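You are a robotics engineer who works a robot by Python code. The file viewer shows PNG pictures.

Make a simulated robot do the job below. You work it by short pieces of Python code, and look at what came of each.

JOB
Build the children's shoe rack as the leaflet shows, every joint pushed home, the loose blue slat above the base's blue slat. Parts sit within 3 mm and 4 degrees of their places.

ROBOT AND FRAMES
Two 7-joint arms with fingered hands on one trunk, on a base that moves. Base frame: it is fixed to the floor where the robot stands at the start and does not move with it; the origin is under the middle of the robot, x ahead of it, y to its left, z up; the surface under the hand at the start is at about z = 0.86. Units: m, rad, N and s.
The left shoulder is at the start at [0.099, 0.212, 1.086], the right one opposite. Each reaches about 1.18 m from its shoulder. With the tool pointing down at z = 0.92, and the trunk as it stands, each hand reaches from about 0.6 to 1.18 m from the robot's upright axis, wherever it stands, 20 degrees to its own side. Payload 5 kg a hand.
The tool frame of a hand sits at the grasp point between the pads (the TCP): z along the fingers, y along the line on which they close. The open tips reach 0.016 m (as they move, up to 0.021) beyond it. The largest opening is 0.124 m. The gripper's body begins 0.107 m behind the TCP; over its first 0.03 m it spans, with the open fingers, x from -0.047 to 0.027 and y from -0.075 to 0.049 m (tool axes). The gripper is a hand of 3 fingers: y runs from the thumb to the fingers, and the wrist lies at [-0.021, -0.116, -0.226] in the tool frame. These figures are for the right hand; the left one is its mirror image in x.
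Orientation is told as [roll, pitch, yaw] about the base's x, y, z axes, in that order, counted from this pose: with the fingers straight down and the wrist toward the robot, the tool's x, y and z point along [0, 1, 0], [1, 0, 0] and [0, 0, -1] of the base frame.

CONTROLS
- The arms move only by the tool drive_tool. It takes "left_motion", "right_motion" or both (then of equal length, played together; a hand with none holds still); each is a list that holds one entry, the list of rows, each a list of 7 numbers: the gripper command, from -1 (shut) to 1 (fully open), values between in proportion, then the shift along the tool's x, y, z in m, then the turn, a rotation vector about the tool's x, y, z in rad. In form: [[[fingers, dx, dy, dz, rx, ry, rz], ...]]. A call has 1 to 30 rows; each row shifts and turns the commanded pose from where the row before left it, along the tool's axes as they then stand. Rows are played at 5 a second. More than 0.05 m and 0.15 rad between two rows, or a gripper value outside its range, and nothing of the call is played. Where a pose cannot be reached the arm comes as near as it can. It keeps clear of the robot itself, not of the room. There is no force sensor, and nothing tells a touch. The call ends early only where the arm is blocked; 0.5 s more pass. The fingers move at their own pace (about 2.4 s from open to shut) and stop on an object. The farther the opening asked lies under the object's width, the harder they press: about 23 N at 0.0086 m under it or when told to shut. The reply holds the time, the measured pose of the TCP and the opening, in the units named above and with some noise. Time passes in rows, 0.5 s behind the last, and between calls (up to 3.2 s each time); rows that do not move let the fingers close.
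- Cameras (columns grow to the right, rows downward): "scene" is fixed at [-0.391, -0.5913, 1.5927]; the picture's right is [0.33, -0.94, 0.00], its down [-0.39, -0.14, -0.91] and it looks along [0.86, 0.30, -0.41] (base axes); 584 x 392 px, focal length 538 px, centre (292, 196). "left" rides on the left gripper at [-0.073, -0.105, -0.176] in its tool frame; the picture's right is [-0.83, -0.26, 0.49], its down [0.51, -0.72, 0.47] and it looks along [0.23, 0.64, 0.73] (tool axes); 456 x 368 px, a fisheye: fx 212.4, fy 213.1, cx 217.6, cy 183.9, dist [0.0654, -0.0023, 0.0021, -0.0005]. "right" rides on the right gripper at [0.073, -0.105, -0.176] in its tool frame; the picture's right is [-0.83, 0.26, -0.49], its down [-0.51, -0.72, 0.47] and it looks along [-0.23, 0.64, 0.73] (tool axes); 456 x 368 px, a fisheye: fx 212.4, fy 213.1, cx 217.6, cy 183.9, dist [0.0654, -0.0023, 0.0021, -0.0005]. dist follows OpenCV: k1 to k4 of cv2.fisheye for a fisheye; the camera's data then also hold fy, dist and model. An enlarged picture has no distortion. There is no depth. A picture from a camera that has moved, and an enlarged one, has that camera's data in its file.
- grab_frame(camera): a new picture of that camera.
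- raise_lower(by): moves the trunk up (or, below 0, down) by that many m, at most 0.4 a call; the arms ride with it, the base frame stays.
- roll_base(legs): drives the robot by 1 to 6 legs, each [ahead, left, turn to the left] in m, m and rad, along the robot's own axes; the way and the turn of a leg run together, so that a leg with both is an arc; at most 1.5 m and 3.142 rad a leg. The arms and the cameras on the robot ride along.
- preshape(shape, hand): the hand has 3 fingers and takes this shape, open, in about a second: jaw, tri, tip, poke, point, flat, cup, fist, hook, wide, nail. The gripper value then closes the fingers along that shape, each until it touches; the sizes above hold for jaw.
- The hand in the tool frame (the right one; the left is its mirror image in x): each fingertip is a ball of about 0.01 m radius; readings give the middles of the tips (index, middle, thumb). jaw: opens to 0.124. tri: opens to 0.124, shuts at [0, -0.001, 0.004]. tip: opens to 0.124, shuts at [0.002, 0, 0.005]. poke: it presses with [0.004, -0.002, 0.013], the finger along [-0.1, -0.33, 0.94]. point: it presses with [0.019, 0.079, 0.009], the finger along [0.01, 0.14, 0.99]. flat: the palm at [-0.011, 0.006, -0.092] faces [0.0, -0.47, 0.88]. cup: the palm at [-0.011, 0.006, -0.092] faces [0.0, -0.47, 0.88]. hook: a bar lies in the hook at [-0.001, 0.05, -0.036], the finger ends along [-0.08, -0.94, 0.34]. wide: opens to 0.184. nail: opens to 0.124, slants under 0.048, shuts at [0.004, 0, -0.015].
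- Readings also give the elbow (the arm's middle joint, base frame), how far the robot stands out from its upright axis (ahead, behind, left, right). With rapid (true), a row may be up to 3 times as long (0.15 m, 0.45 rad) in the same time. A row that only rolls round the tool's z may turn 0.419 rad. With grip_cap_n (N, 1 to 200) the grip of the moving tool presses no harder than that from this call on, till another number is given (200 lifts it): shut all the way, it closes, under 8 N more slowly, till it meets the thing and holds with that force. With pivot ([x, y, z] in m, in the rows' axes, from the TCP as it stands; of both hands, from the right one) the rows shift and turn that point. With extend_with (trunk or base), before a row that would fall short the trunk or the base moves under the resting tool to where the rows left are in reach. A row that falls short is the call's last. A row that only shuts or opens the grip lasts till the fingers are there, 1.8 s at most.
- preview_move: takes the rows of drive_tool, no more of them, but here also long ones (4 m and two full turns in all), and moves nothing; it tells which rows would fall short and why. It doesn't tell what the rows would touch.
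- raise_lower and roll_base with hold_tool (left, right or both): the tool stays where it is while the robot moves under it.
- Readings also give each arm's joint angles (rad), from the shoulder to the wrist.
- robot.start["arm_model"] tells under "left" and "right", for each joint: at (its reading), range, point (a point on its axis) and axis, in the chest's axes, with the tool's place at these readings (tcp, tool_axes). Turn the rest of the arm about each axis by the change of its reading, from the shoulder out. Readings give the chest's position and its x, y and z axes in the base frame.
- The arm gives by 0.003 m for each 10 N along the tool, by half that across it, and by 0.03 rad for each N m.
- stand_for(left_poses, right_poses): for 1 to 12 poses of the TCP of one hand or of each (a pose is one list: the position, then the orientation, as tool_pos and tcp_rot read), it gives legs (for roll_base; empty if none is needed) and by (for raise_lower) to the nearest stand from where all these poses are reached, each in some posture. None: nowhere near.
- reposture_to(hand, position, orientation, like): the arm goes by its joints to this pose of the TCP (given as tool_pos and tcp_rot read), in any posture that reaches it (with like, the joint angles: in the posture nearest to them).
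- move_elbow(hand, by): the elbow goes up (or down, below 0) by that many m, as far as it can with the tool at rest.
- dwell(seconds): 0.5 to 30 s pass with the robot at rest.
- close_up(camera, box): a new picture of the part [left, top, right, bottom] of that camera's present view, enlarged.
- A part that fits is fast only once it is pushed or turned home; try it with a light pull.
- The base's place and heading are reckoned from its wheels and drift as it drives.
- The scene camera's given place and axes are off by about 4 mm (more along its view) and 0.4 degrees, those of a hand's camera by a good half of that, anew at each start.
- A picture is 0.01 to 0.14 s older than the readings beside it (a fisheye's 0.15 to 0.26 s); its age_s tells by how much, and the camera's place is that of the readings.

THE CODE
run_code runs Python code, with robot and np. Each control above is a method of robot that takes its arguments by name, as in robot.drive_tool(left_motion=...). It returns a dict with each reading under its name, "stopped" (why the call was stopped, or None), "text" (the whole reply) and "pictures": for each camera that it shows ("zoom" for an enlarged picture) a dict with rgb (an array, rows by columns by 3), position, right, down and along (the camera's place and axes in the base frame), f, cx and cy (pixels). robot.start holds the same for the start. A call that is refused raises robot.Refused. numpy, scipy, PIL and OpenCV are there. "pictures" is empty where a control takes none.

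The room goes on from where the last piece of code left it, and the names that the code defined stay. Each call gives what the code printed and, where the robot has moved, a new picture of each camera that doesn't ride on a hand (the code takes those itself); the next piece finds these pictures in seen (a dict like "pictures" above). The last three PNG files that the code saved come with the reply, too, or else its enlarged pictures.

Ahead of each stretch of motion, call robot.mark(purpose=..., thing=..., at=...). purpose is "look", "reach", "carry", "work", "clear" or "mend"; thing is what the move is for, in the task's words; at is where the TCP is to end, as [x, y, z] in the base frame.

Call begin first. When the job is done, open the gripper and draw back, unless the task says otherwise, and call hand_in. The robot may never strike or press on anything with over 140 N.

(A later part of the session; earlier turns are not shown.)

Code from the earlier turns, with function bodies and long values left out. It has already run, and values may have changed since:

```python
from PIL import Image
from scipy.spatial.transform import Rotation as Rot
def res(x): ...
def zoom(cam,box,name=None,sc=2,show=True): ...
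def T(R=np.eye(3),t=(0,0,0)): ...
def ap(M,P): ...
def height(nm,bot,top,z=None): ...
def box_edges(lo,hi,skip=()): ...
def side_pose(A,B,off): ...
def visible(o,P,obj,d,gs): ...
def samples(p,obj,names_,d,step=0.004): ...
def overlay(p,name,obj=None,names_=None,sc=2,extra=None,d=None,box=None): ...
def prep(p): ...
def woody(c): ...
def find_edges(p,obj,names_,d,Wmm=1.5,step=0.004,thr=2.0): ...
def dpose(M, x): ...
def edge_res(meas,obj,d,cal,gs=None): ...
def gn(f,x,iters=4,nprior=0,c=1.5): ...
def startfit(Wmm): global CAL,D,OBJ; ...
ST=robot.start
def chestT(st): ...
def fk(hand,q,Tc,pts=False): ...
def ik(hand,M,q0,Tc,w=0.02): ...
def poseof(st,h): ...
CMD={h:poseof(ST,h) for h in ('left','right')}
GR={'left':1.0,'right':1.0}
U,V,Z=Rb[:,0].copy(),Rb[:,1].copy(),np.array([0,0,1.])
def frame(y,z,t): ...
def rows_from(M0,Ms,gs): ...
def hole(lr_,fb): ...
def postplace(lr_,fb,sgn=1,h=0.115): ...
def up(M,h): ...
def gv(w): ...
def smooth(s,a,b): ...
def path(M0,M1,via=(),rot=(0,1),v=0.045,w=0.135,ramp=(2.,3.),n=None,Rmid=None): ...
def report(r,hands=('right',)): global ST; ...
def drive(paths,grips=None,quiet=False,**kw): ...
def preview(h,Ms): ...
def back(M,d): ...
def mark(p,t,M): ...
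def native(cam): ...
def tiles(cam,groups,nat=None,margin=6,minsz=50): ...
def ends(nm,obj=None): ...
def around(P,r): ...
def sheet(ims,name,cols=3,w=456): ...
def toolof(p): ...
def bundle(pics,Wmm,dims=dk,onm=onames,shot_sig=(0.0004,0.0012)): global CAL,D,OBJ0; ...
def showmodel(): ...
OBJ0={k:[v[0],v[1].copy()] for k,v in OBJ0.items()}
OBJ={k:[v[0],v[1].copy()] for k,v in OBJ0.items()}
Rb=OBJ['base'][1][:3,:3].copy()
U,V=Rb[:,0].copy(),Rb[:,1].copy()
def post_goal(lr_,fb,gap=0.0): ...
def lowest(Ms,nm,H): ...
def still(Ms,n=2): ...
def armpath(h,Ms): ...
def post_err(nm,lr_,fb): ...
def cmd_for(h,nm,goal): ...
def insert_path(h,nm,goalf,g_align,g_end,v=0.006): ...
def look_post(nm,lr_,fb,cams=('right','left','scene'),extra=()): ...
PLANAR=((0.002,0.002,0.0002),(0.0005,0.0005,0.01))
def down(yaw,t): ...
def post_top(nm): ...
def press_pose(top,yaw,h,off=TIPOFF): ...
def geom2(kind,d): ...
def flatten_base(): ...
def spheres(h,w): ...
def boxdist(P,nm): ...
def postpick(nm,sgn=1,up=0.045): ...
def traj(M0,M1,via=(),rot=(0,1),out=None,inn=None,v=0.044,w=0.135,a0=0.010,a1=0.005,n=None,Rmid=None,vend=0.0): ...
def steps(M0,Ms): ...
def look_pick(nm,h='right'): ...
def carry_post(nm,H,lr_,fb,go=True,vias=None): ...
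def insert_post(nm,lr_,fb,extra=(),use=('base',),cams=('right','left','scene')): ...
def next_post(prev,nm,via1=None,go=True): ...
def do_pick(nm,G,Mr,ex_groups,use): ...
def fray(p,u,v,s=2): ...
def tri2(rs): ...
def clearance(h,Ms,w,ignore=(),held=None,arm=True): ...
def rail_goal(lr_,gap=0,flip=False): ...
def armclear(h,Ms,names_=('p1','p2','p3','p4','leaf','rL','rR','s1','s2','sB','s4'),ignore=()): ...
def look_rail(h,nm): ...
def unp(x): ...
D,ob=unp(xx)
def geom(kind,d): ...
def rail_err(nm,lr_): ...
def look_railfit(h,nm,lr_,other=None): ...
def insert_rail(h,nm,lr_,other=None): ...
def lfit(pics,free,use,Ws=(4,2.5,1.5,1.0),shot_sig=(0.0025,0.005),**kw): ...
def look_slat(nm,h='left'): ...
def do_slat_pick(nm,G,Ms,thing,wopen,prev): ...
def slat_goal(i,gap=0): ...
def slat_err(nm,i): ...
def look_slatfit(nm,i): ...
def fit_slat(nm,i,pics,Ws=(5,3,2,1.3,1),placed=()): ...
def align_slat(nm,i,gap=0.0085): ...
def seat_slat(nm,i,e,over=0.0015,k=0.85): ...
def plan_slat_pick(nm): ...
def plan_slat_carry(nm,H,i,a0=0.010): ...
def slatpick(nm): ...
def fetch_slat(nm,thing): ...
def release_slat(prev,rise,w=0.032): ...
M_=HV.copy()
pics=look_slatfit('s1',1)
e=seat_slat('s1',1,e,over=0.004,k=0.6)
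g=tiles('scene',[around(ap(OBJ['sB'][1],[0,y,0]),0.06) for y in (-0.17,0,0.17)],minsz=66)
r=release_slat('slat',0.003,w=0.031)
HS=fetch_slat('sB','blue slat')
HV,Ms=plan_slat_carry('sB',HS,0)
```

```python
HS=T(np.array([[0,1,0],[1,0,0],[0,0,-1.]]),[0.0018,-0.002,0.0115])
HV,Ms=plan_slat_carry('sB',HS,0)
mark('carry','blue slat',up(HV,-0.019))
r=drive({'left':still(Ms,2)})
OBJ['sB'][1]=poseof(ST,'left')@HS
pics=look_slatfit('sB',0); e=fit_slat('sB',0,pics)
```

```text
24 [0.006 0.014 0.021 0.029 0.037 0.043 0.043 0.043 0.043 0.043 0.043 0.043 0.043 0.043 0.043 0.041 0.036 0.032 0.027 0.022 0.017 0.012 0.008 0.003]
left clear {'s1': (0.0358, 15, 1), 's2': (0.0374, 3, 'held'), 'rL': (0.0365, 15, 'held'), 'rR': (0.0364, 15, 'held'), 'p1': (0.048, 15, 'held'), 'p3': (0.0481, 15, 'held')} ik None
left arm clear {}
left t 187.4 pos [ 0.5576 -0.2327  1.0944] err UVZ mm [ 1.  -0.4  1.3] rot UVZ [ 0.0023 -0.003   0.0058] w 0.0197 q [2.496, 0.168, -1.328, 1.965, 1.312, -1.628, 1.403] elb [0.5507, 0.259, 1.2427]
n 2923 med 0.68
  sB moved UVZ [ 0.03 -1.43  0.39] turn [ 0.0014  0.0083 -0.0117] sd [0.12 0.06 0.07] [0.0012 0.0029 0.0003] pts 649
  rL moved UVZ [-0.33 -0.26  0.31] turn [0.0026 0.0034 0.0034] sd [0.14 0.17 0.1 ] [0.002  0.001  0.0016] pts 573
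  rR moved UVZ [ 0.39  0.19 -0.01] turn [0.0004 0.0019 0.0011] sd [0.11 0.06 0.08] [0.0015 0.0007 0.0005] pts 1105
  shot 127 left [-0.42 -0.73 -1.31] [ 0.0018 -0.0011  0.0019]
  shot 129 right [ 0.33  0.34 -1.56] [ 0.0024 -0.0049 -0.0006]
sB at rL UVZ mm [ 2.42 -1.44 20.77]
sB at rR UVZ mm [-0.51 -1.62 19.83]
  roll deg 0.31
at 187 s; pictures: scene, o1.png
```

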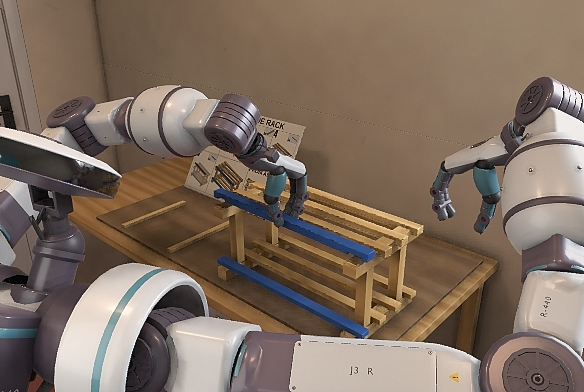

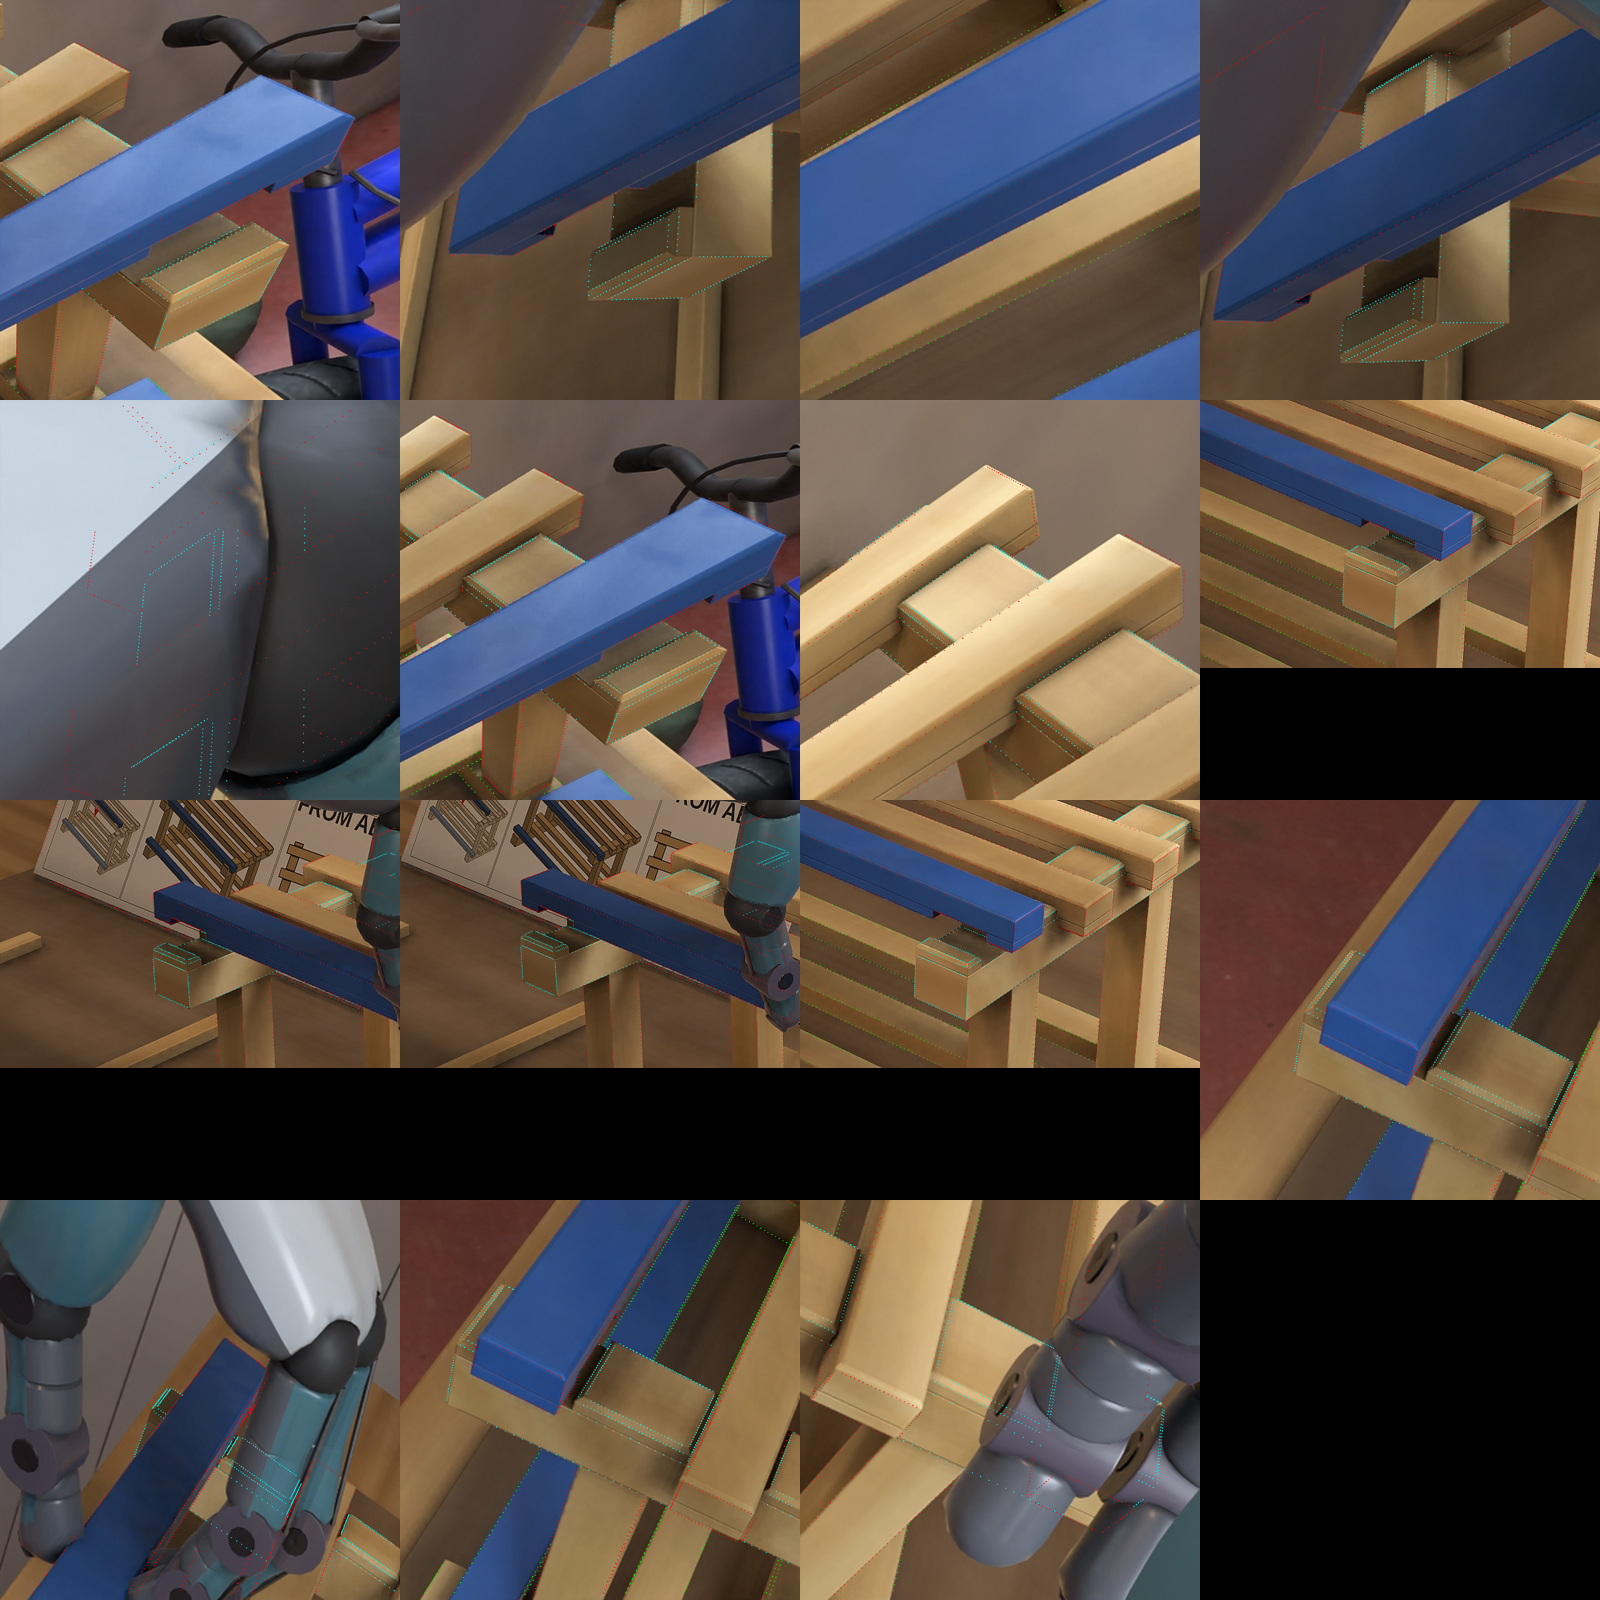

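```python
e=align_slat('sB',0)
```

```text
left t 188.5 pos [ 0.5576 -0.2311  1.0822] err UVZ mm [ 1.4 -0.5  0.9] rot UVZ [0.0039 0.0003 0.0061] w 0.0197 q [2.48, 0.169, -1.34, 1.981, 1.295, -1.628, 1.424] elb [0.5528, 0.2571, 1.2349]
n 2891 med 0.8
  sB moved UVZ [-0.66 -0.81 -0.45] turn [-0.003   0.0085 -0.0046] sd [0.13 0.1  0.08] [0.0013 0.0031 0.0003] pts 617
  rL moved UVZ [-2.55 -2.44  1.53] turn [-0.      0.0017  0.0054] sd [0.22 0.19 0.13] [0.002  0.001  0.0016] pts 545
  rR moved UVZ [ 0.25  0.21 -0.2 ] turn [0.0013 0.0009 0.0018] sd [0.13 0.06 0.09] [0.0015 0.0007 0.0005] pts 1140
  shot 130 left [-0.33 -0.77 -1.09] [ 0.0009 -0.0031  0.0003]
  shot 132 right [ 0.23 -0.77 -0.53] [ 0.0023 -0.0046 -0.    ]
sB at rL UVZ mm [2.72 2.22 5.77]
sB at rR UVZ mm [-1.8  -0.93  8.76]
  roll deg 0.49
at 189 s; pictures: scene, o1.png
```

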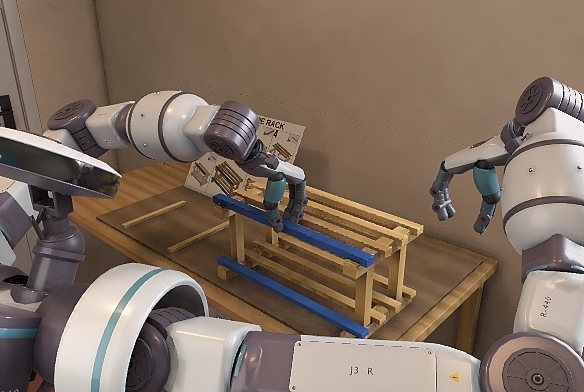

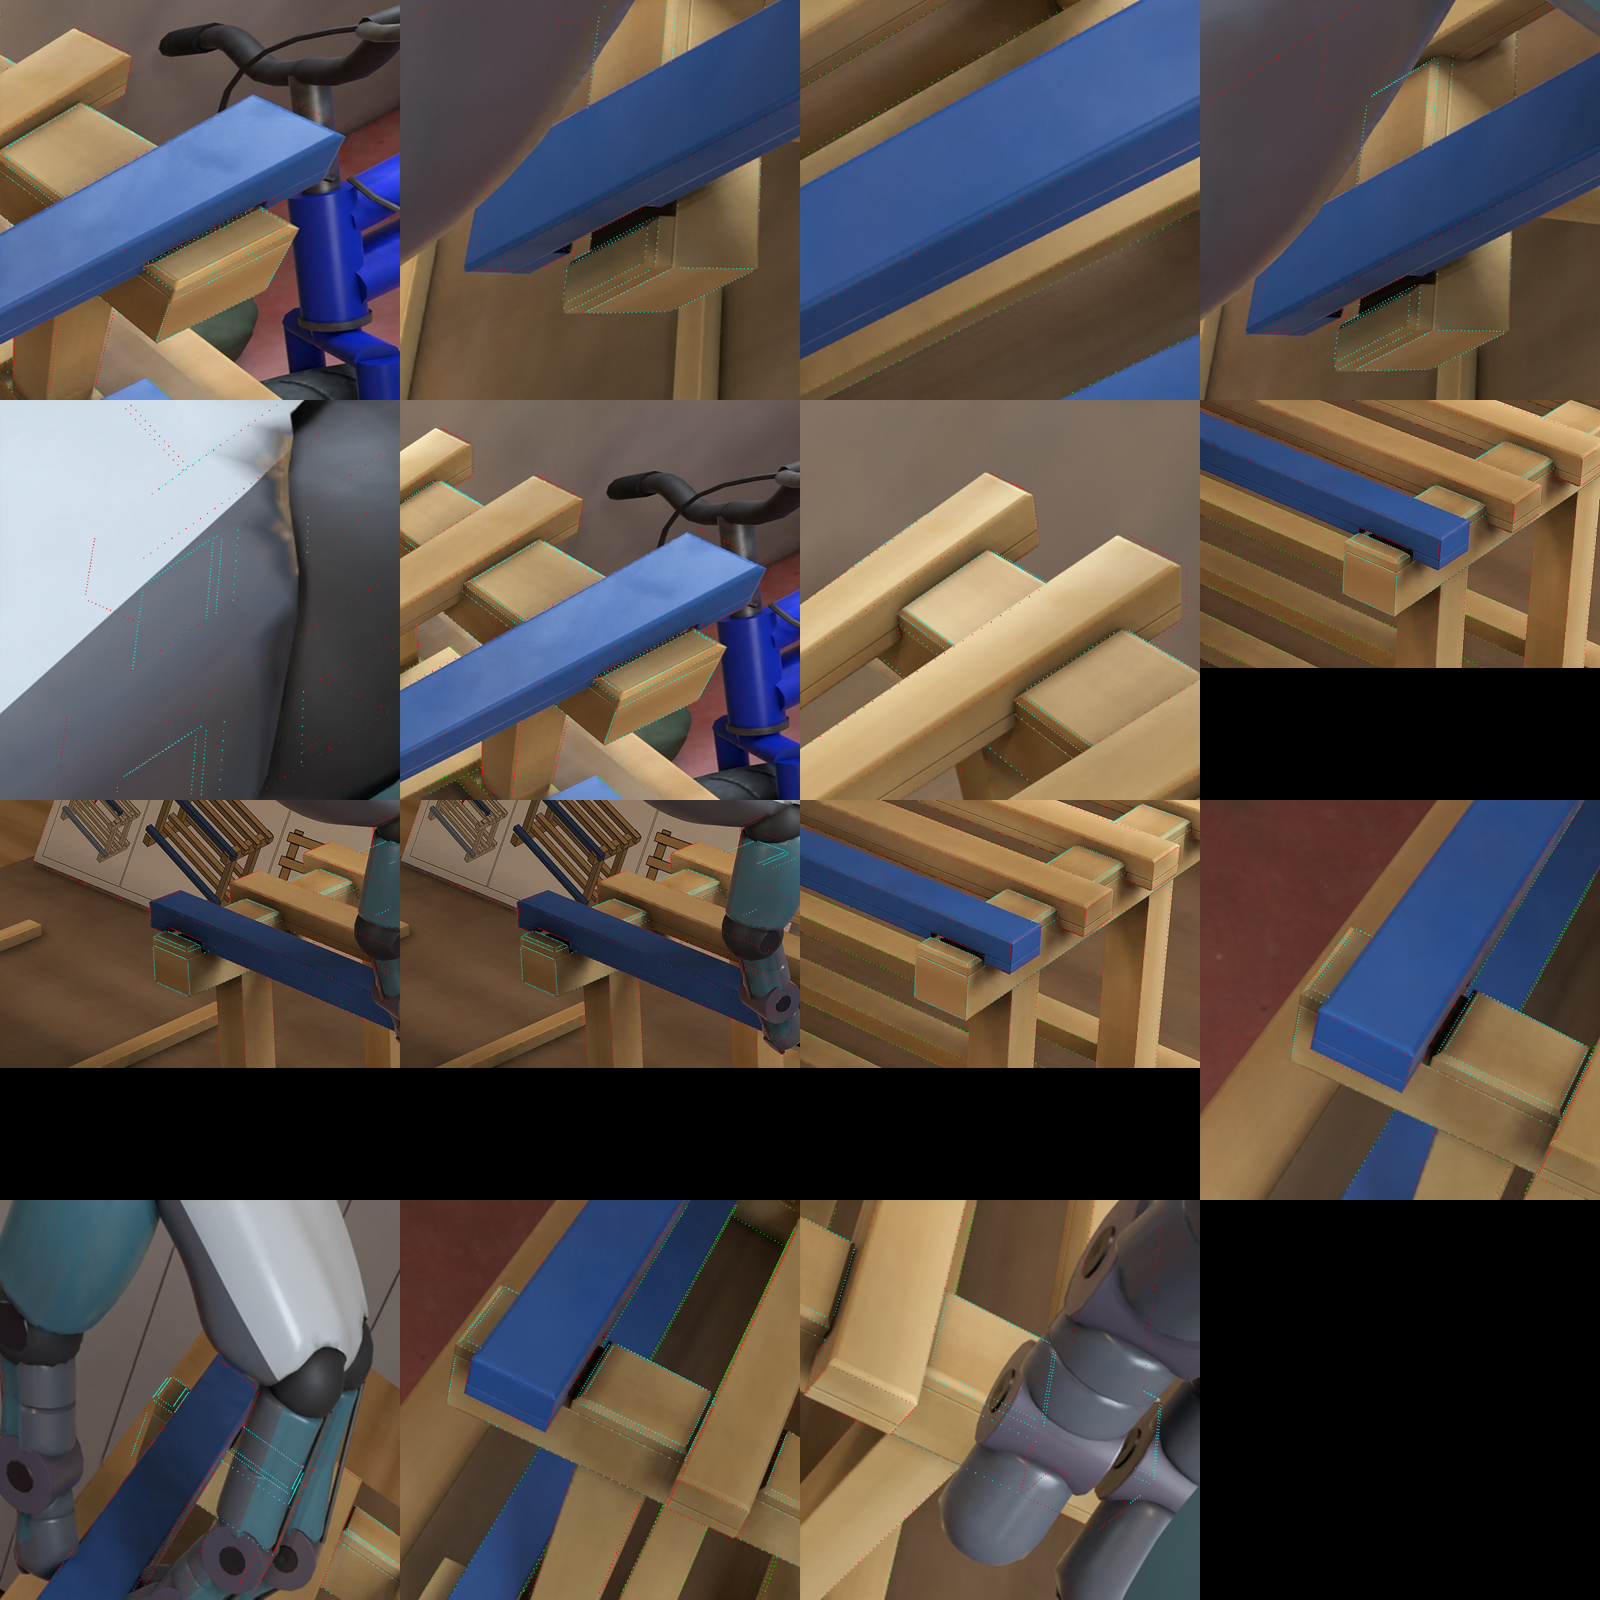

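```python
OBJ['rL'][1]=dpose(OBJ['rL'][1],-np.r_[Rb@np.array([-2.55,-2.44,1.53])/1000,Rb@np.array([0,0.0017,0.0054])])
rail_err('rL',1)
pics=look_slatfit('sB',0)
pics+=[p for p in tiles('left',[around(hole(1,-1)+Z*0.03,0.06),around(ap(OBJ['rL'][1],[-0.1,0,0.015]),0.03)])]
sl=[p for p in pics if p['cam']=='left']
for p in sl: p['shot']=sl[0]['shot']
RT=((0.0004,0.0004,0.0002),(0.001,0.001,0.002))
lfit(pics,{'sB':(0.003,(0.02,0.03,0.02)),'rL':RT,'rR':RT},['base','s1','s2'],Ws=(2,1.3,1)); e=slat_err('sB',0)
sheet([overlay(p,None) for p in [pics[0],pics[1],pics[-1],pics[8]]],'o1.png',cols=2,w=760)
```

```text
rL p1 mortise - post shoulder UVZ mm [0.58 0.26 0.28]
rL p2 mortise - post shoulder UVZ mm [1.17 0.29 0.23]
  turn UVZ deg [-0.03  0.1   0.02]
n 3558 med 0.78
  sB moved UVZ [ 0.05 -0.41 -0.06] turn [-0.0006 -0.0036 -0.0004] sd [0.09 0.08 0.06] [0.0013 0.0029 0.0003] pts 654
  rL moved UVZ [-0.07 -0.05  0.06] turn [-0.0001  0.      0.0019] sd [0.12 0.13 0.08] [0.0009 0.0007 0.0012] pts 523
  rR moved UVZ [ 0.05 -0.04  0.02] turn [-0.     -0.0003 -0.0002] sd [0.07 0.05 0.05] [0.0008 0.0005 0.0004] pts 1141
  shot 133 left [-0.67 -0.78 -0.94] [ 0.0008 -0.0042  0.0012]
  shot 135 right [ 0.58 -0.75  0.02] [ 0.0012 -0.0033  0.0002]
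sB at rL UVZ mm [ 0.4  -0.9   7.24]
sB at rR UVZ mm [-1.86 -1.31  8.8 ]
  roll deg 0.28
at 189 s; pictures: o1.png
```

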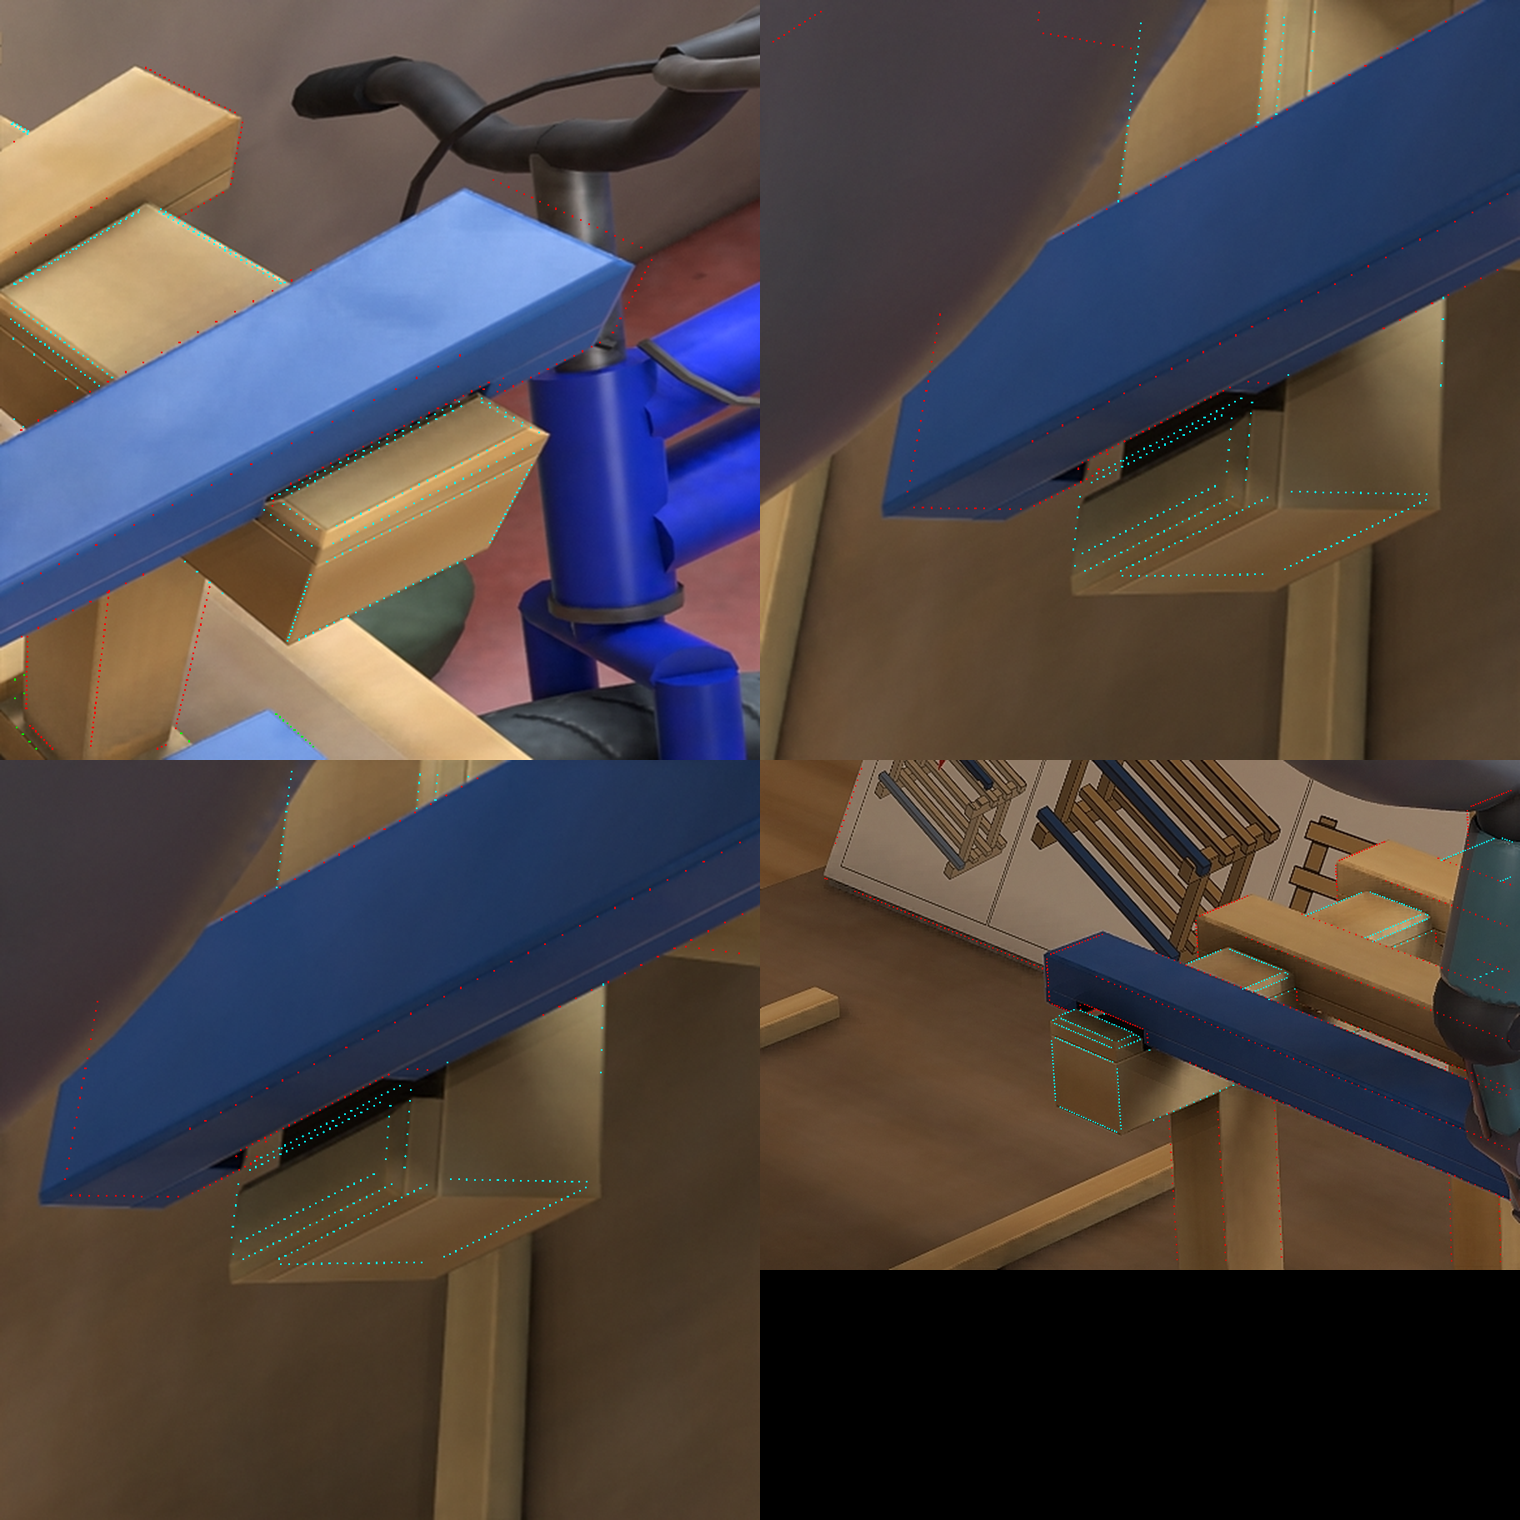

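```python
report(robot.dwell(seconds=0.5),('left',))
pics=look_slatfit('sB',0)
RT=((0.0005,0.0005,0.0002),(0.001,0.001,0.002))
Msave={k:v[1].copy() for k,v in OBJ.items()}
for cams in (('scene','right'),('left',),('left','scene','right')):
    for k in Msave: OBJ[k][1]=Msave[k].copy()
    print(cams); lfit([p for p in pics if p['cam'] in cams],{'sB':(0.003,(0.02,0.03,0.02)),'rL':RT,'rR':RT},['base','s1','s2'],Ws=(5,4,3,2,1.3,1)); e=slat_err('sB',0)
sheet([overlay(p,None) for p in [pics[0],pics[1],pics[7],pics[8]]],'o1.png',cols=2,w=760)
```

```text
left t 189.0 pos [ 0.5574 -0.2311  1.0824] err UVZ mm [ 1.2 -0.5  1.1] rot UVZ [0.0039 0.0003 0.0041] w 0.0197 q [2.482, 0.169, -1.34, 1.981, 1.295, -1.628, 1.424] elb [0.5529, 0.2568, 1.2348]
('scene', 'right')
n 2630 med 0.69
  sB moved UVZ [ 1.26  1.64 -0.78] turn [ 0.0064 -0.0033  0.0077] sd [0.09 0.06 0.05] [0.0014 0.0034 0.0003] pts 439
  rL moved UVZ [ 0.36  0.38 -0.24] turn [ 0.0001  0.     -0.0007] sd [0.13 0.13 0.08] [0.0009 0.0007 0.0013] pts 363
  rR moved UVZ [ 0.61  0.36 -0.38] turn [-0.0004 -0.0008 -0.002 ] sd [0.07 0.06 0.07] [0.0008 0.0006 0.0006] pts 805
  shot 139 right [ 2.62 -0.48 -2.66] [ 0.0055 -0.0011  0.0011]
sB at rL UVZ mm [-0.16  0.31  7.91]
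sB at rR UVZ mm [ 0.27 -0.23  7.24]
  roll deg 0.1
('left',)
n 935 med 0.69
  sB moved UVZ [ 0.53  1.04 -0.63] turn [0.0053 0.1223 0.0064] sd [0.21 0.52 0.29] [0.0028 0.005  0.0017] pts 198
  rL moved UVZ [ 0.03 -0.03  0.03] turn [ 0.      0.0004 -0.0005] sd [0.23 0.33 0.18] [0.001  0.0009 0.0016] pts 196
  rR moved UVZ [-0.18 -0.47  0.09] turn [ 0.0003  0.001  -0.0024] sd [0.12 0.18 0.16] [0.001  0.0009 0.001 ] pts 341
  shot 137 left [ 0.73 -1.8  -1.2 ] [ 0.0025 -0.0015  0.0048]
sB at rL UVZ mm [-0.35  0.13  7.33]
sB at rR UVZ mm [ 0.07 -0.02  7.18]
  roll deg 7.27
('left', 'scene', 'right')
n 3542 med 0.7
  sB moved UVZ [ 0.71  1.16 -0.43] turn [0.006  0.0039 0.0072] sd [0.07 0.06 0.05] [0.0012 0.0029 0.0002] pts 628
  rL moved UVZ [ 0.11  0.13 -0.09] turn [ 0.      0.0004 -0.0005] sd [0.11 0.13 0.08] [0.0009 0.0007 0.0012] pts 564
  rR moved UVZ [-0.14 -0.12  0.14] turn [-0.     -0.0005 -0.0018] sd [0.06 0.04 0.05] [0.0008 0.0005 0.0004] pts 1137
  shot 137 left [ 1.05 -0.92 -1.14] [ 0.0009 -0.0009  0.0039]
  shot 139 right [ 2.05 -1.93  1.52] [0.001  0.0007 0.0011]
sB at rL UVZ mm [-0.38  0.09  7.99]
sB at rR UVZ mm [ 0.38 -0.21  7.15]
  roll deg 0.51
at 189 s; pictures: scene, o1.png
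```

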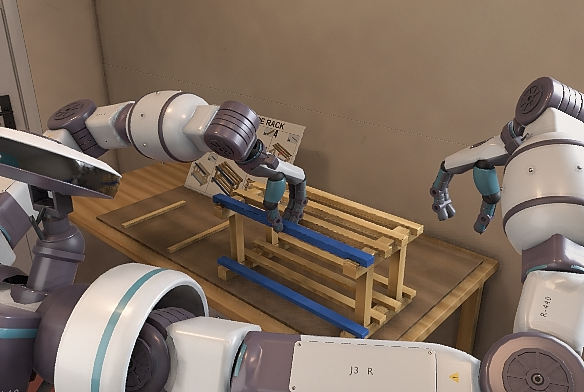

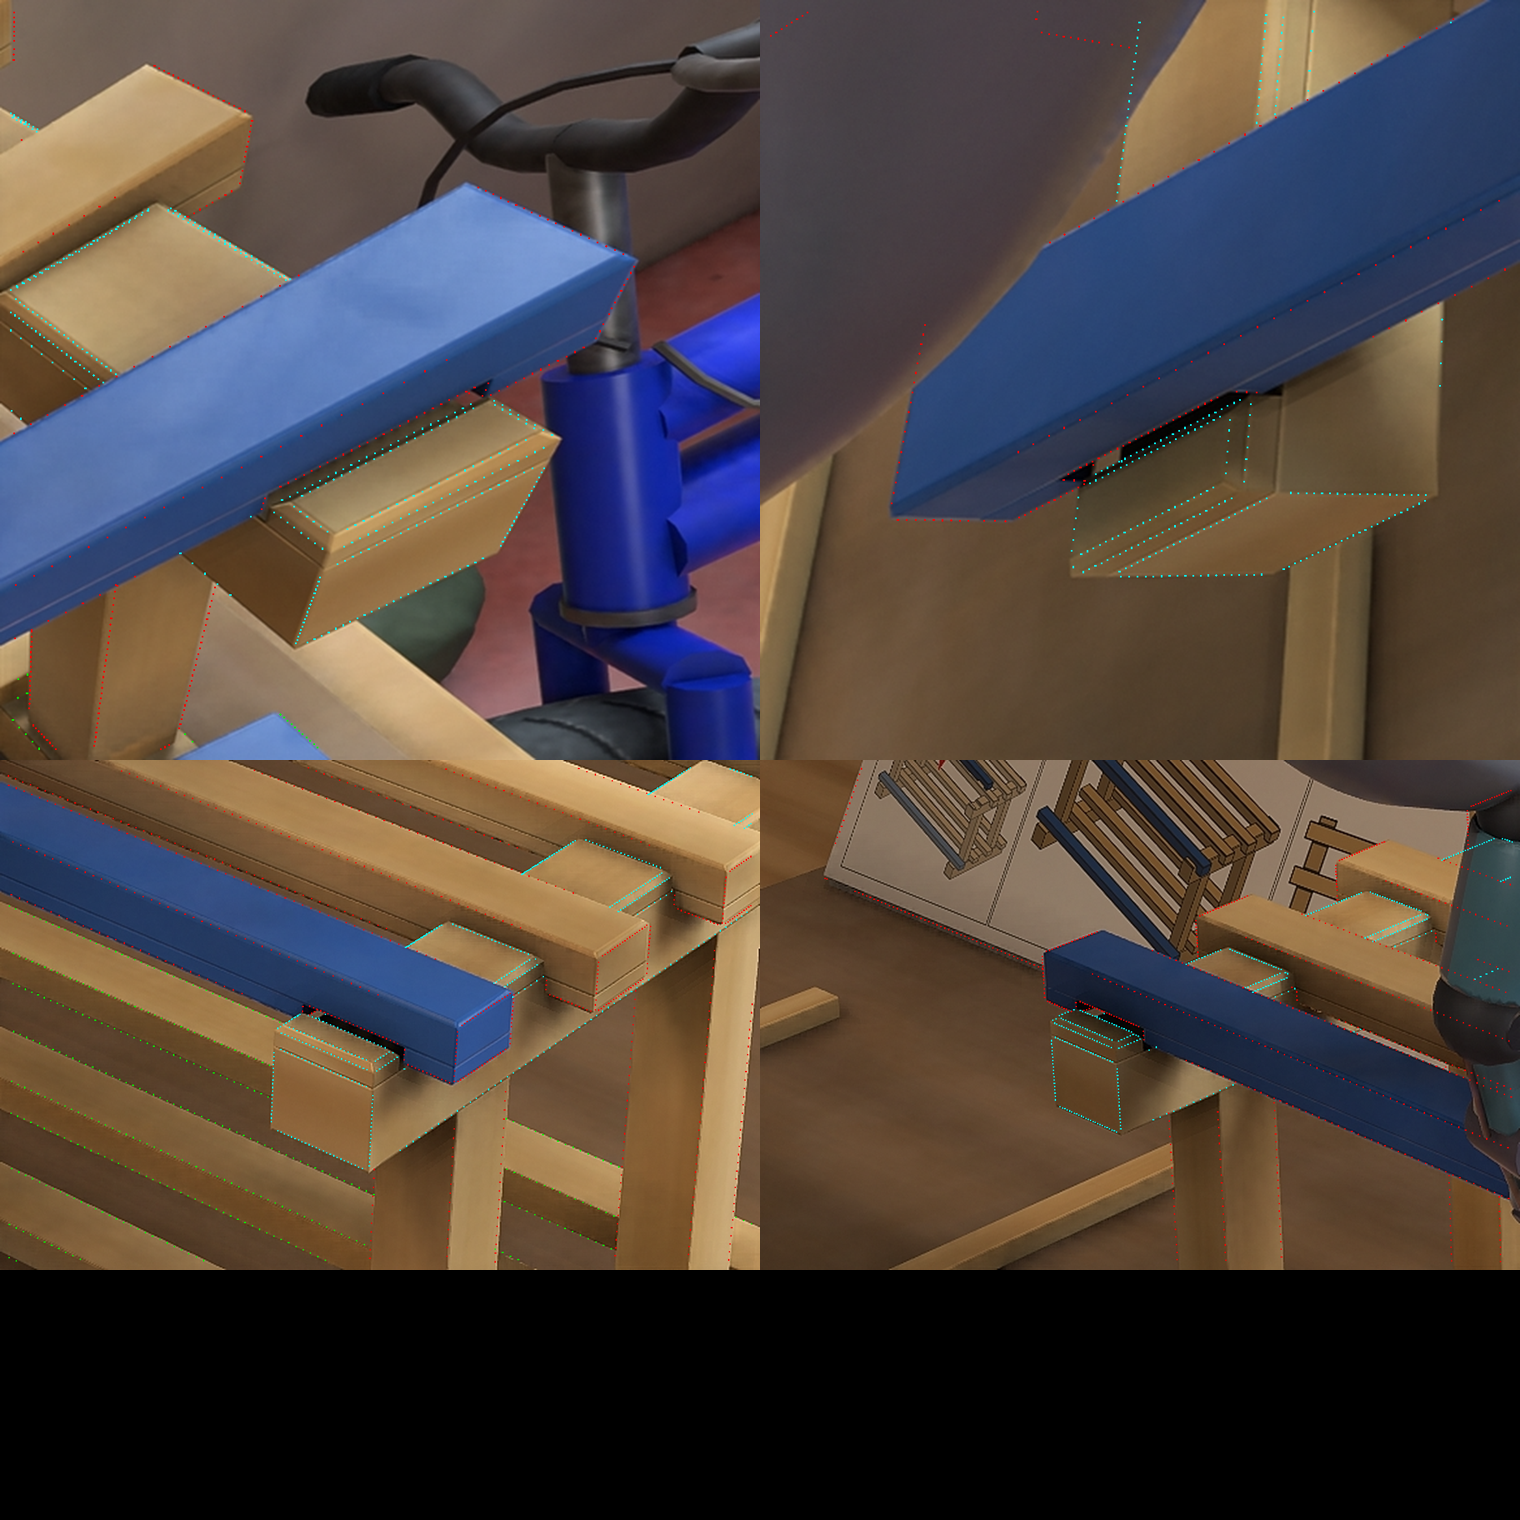

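```python
m=e.mean(0)/1000; B=up(CMD['left'],-m[2]-0.002)
mark('work','blue slat',B)
r=drive({'left':still(path(CMD['left'],B,v=0.003,ramp=(1.5,1)),2)})
OBJ['sB'][1]=slat_goal(0,0.0005)
pics=look_slatfit('sB',0); e=fit_slat('sB',0,pics,Ws=(3,2,1.3,1)); rail_err('rL',1); rail_err('rR',-1)
```

```text
left t 190.5 pos [ 0.557  -0.2315  1.0727] err UVZ mm [ 1.  -1.1  1. ] rot UVZ [ 0.0019 -0.0027  0.0061] w 0.0197 q [2.47, 0.173, -1.347, 1.995, 1.278, -1.623, 1.433] elb [0.5561, 0.2589, 1.2303]
n 2815 med 0.65
  sB moved UVZ [-0.77  0.18 -0.14] turn [-0.0007 -0.005   0.0006] sd [0.12 0.07 0.08] [0.0012 0.0029 0.0003] pts 541
  rL moved UVZ [-0.45 -0.19  0.07] turn [-0.0001  0.      0.0009] sd [0.16 0.17 0.11] [0.0019 0.001  0.0016] pts 565
  rR moved UVZ [-0.2  -0.09  0.01] turn [-0.0017 -0.0005  0.0004] sd [0.12 0.06 0.09] [0.0014 0.0006 0.0005] pts 1167
  shot 140 left [-0.29 -2.6  -0.59] [0.0049 0.0025 0.0029]
  shot 142 right [ 0.63  0.65 -2.93] [ 0.0046 -0.0044 -0.0004]
sB at rL UVZ mm [-0.44  0.61  0.16]
sB at rR UVZ mm [-0.44  0.12  0.52]
  roll deg -0.28
rL p1 mortise - post shoulder UVZ mm [0.17 0.01 0.34]
rL p2 mortise - post shoulder UVZ mm [0.76 0.32 0.25]
  turn UVZ deg [-0.04  0.12  0.15]
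rR p3 mortise - post shoulder UVZ mm [ 1.05 -0.14 -0.13]
rR p4 mortise - post shoulder UVZ mm [1.49 0.28 0.1 ]
  turn UVZ deg [-0.22 -0.04  0.2 ]
at 191 s; pictures: scene, o1.png
```

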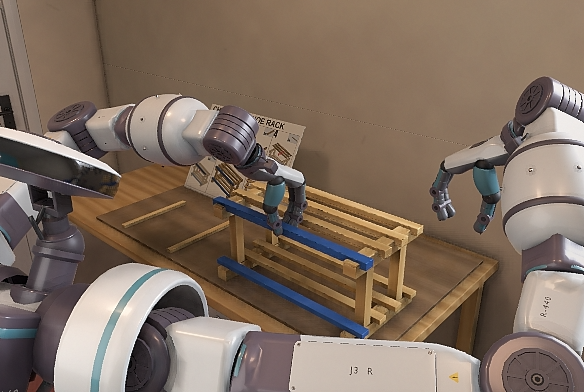

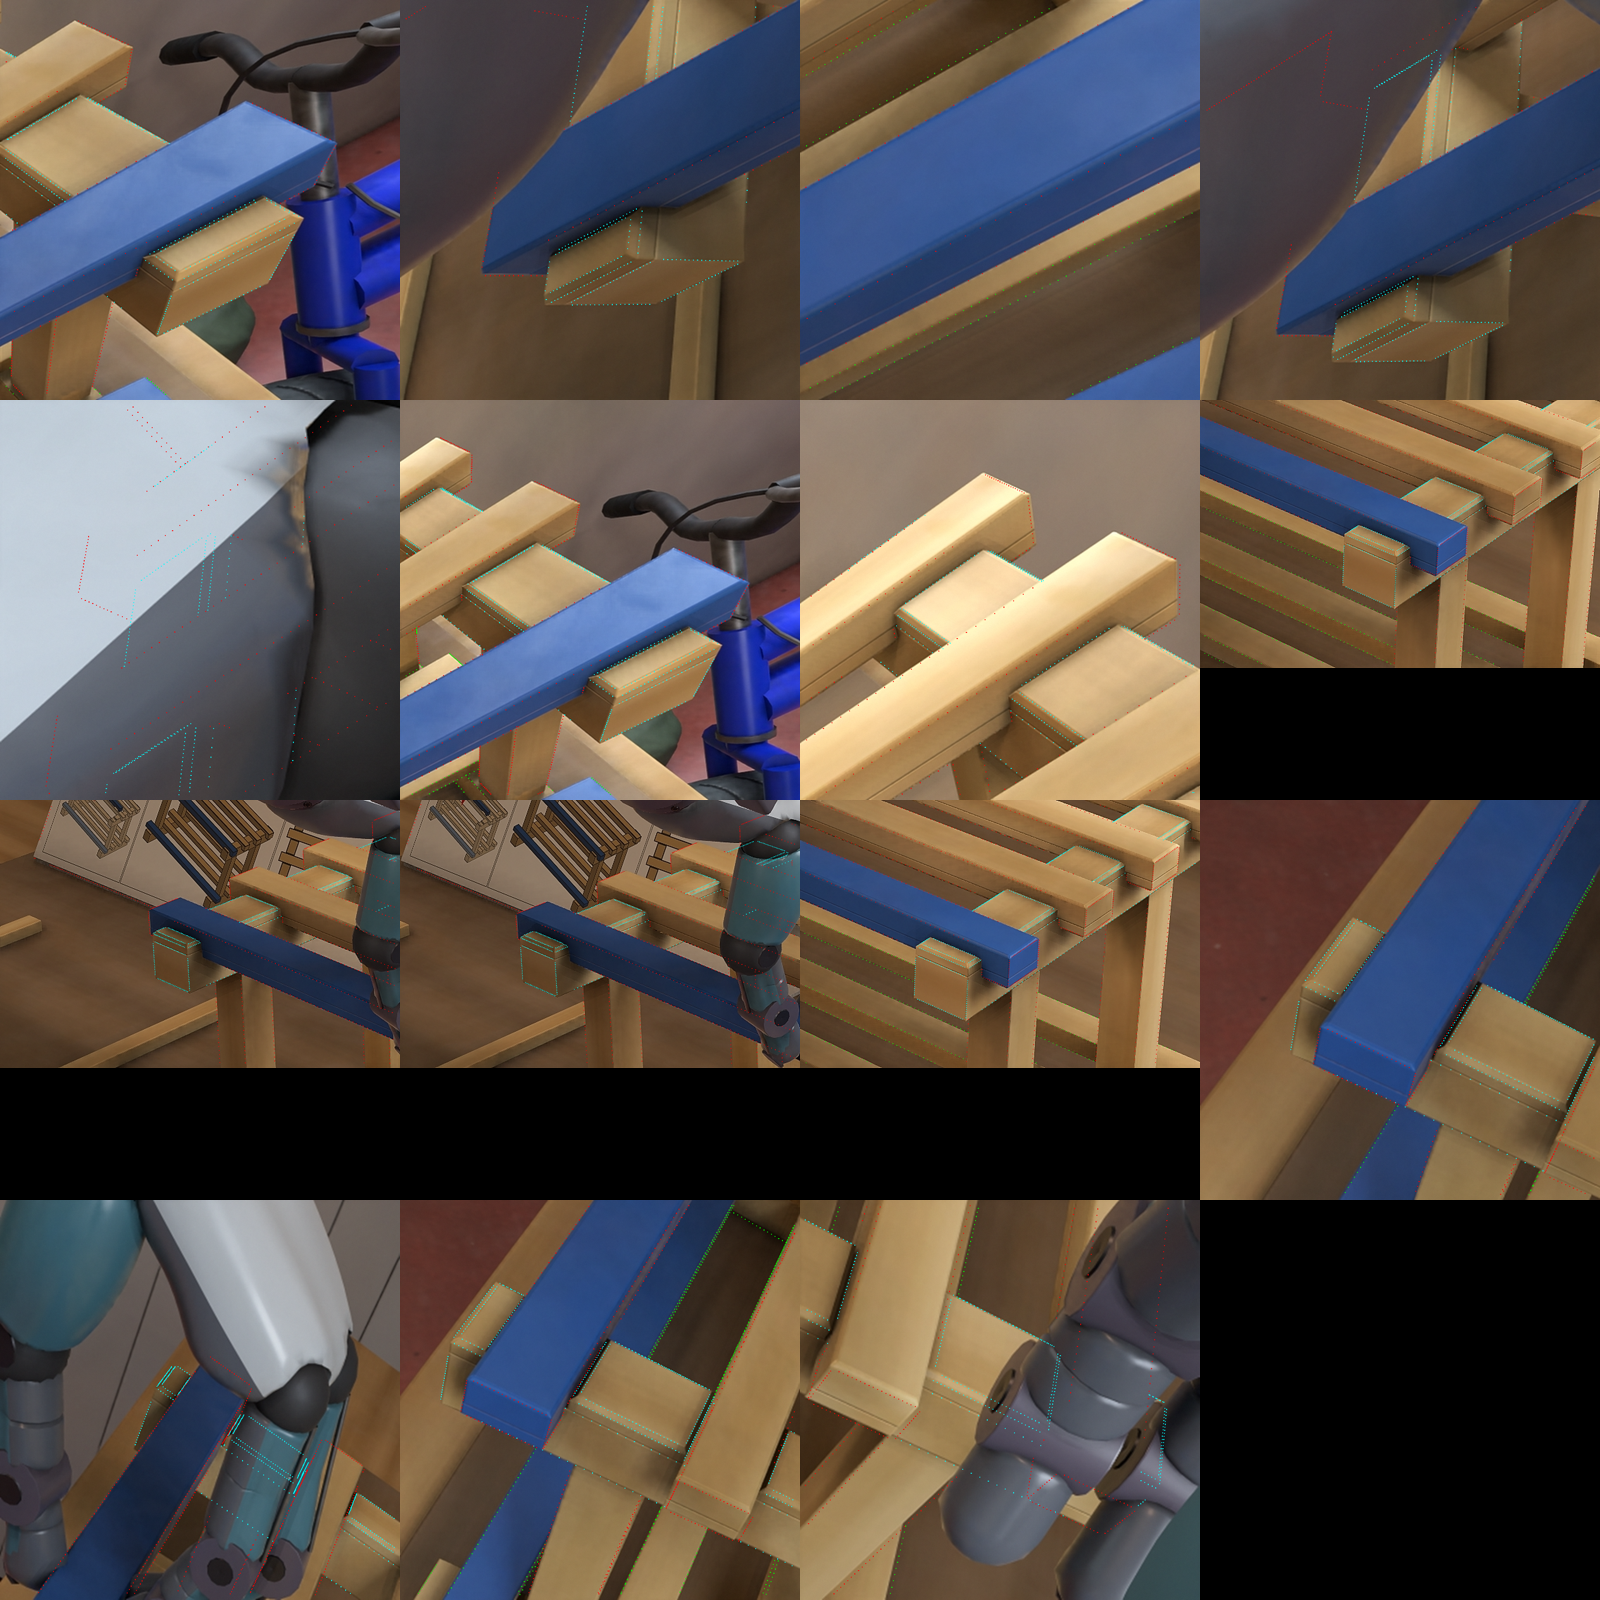

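```python
r=release_slat('blue slat',0.001,w=0.032)
assert r['left_gripper_width']>0.027
M0=CMD['left']; LE=down(-30,U*0.60+V*0.34+Z*1.17)
Ms=traj(M0,LE,out=Z*0.03,via=[M0[:3,3]+Z*0.10],rot=(0.3,1)); clearance('left',Ms[3:],0.06,arm=False); preview('left',Ms)
mark('clear','blue slat',LE)
r=drive({'left':still(Ms,2)},{'left':[GR['left']]*4+[1.0]})
r=robot.dwell(seconds=0.5); report(r,())
Bm=OBJ['base'][1]
top=lambda u,v:ap(OBJ['base'][1],[u,v,0.19]); bot=lambda u,v:ap(OBJ['base'][1],[u,v,0.04])
grp=[around(f(u,v),0.055) for f in (top,bot) for v in (0.19,-0.19) for u in (-0.065,0.065)]
F=tiles('scene',grp+[around(top(0,0),0.08)],minsz=66)+tiles('left',grp[:2]+grp[4:6]+[around(top(0,-0.19),0.11)])+tiles('right',grp[2:4]+grp[6:8]+[around(top(0,0.19),0.11),around(bot(0,0.19),0.11)])
free={n:(0.002,(0.01,0.01,0.03)) for n in ('p1','p2','p3','p4')}; free.update({n:(0.002,0.01) for n in ('rL','rR')}); free.update({n:(0.002,(0.005,0.02,0.005)) for n in ('s1','s2','s4','sB')}); free['base']=PLANAR
lfit(F,free,['base'],Ws=(3,2,1.3,1),verbose=False)
B=OBJ['base'][1]; h=D['hr']+D['Lp']
goal={'p1':post_goal(1,-1),'p2':post_goal(1,1),'p3':post_goal(-1,-1),'p4':post_goal(-1,1),'rL':B@T(t=[0,D['Lr']/2,h]),'rR':B@T(t=[0,-D['Lr']/2,h])}
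for n,i in (('sB',0),('s1',1),('s2',2),('s4',3)): goal[n]=B@T(t=[(i-1.5)*D['p'],0,h+D['h2']])
for n,G in goal.items(): print(n,(Rb.T@(OBJ[n][1][:3,3]-G[:3,3])*1000).round(1),np.degrees(Rb.T@Rot.from_matrix(OBJ[n][1][:3,:3]@G[:3,:3].T).as_rotvec()).round(2))
print('base moved',(B[:3,3]-OBJ0['base'][1][:3,3])*1000)
sheet([Image.fromarray(p['rgb']) for p in F[:8]],'f1.png',cols=3,w=540)
sheet([Image.fromarray(p['rgb']) for p in F[9:]],'f2.png',cols=4,w=400)
zoom('scene',[180,150,450,360],'final')
```

```text
left t 191.6 pos [ 0.5558 -0.2306  1.0729] err UVZ mm [ 0.  -0.7  0.2] rot UVZ [0.0019 0.0003 0.0031] w 0.03 q [2.47, 0.173, -1.349, 1.997, 1.278, -1.623, 1.435] elb [0.5574, 0.2605, 1.2281]
[[-0.0087, 0.0251, 0.0046], [0.0154, 0.0235, 0.0047], [-0.0001, -0.0266, 0.0028]]
left clear {'s1': (0.0411, 0, 1), 'sB': (0.0448, 0, 2)} ik None
left 16 ['every row is in reach', 'left fingertips at the last pose, as now bent (base frame): [[0.701, 0.068, 1.165], [0.712, 0.089, 1.165], [0.66, 0.102, 1.167]]']
left t 195.4 pos [0.6843 0.0892 1.1697] err UVZ mm [ 0.5  0.1 -0.3] rot UVZ [ 0.0027 -0.0024  0.0016] w 0.1173 q [2.396, 0.77, -1.108, 1.925, 1.517, -1.567, 0.653] elb [0.4552, 0.5216, 1.1758]
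p1 [0.4 0.2 0.7] [-0.13 -0.01  0.12]
p2 [ 0.   0.2 -0.9] [-0.05 -0.05  0.23]
p3 [0.4 0.4 0.5] [-0.21  0.17  0.64]
p4 [-0.2 -0.2  0.5] [-0.07  0.02  0.26]
rL [0.1 0.1 0.9] [ 0.21 -0.06 -0.07]
rR [-0.2 -0.1  0.8] [-0.32 -0.01 -0.12]
sB [-0.4  0.4  1.2] [-0.01 -0.09 -0.01]
s1 [ 1.1 -0.3  1.3] [-0.01 -0.2   0.01]
s2 [-0.1 -0.3  1.4] [-0.    0.18  0.  ]
s4 [ 0.5 -0.1  1.5] [-0.01  0.31  0.06]
base moved [ 1.4646  0.5451 -0.0365]
at 201 s; pictures: scene, f1.png, f2.png, s_final.png
```

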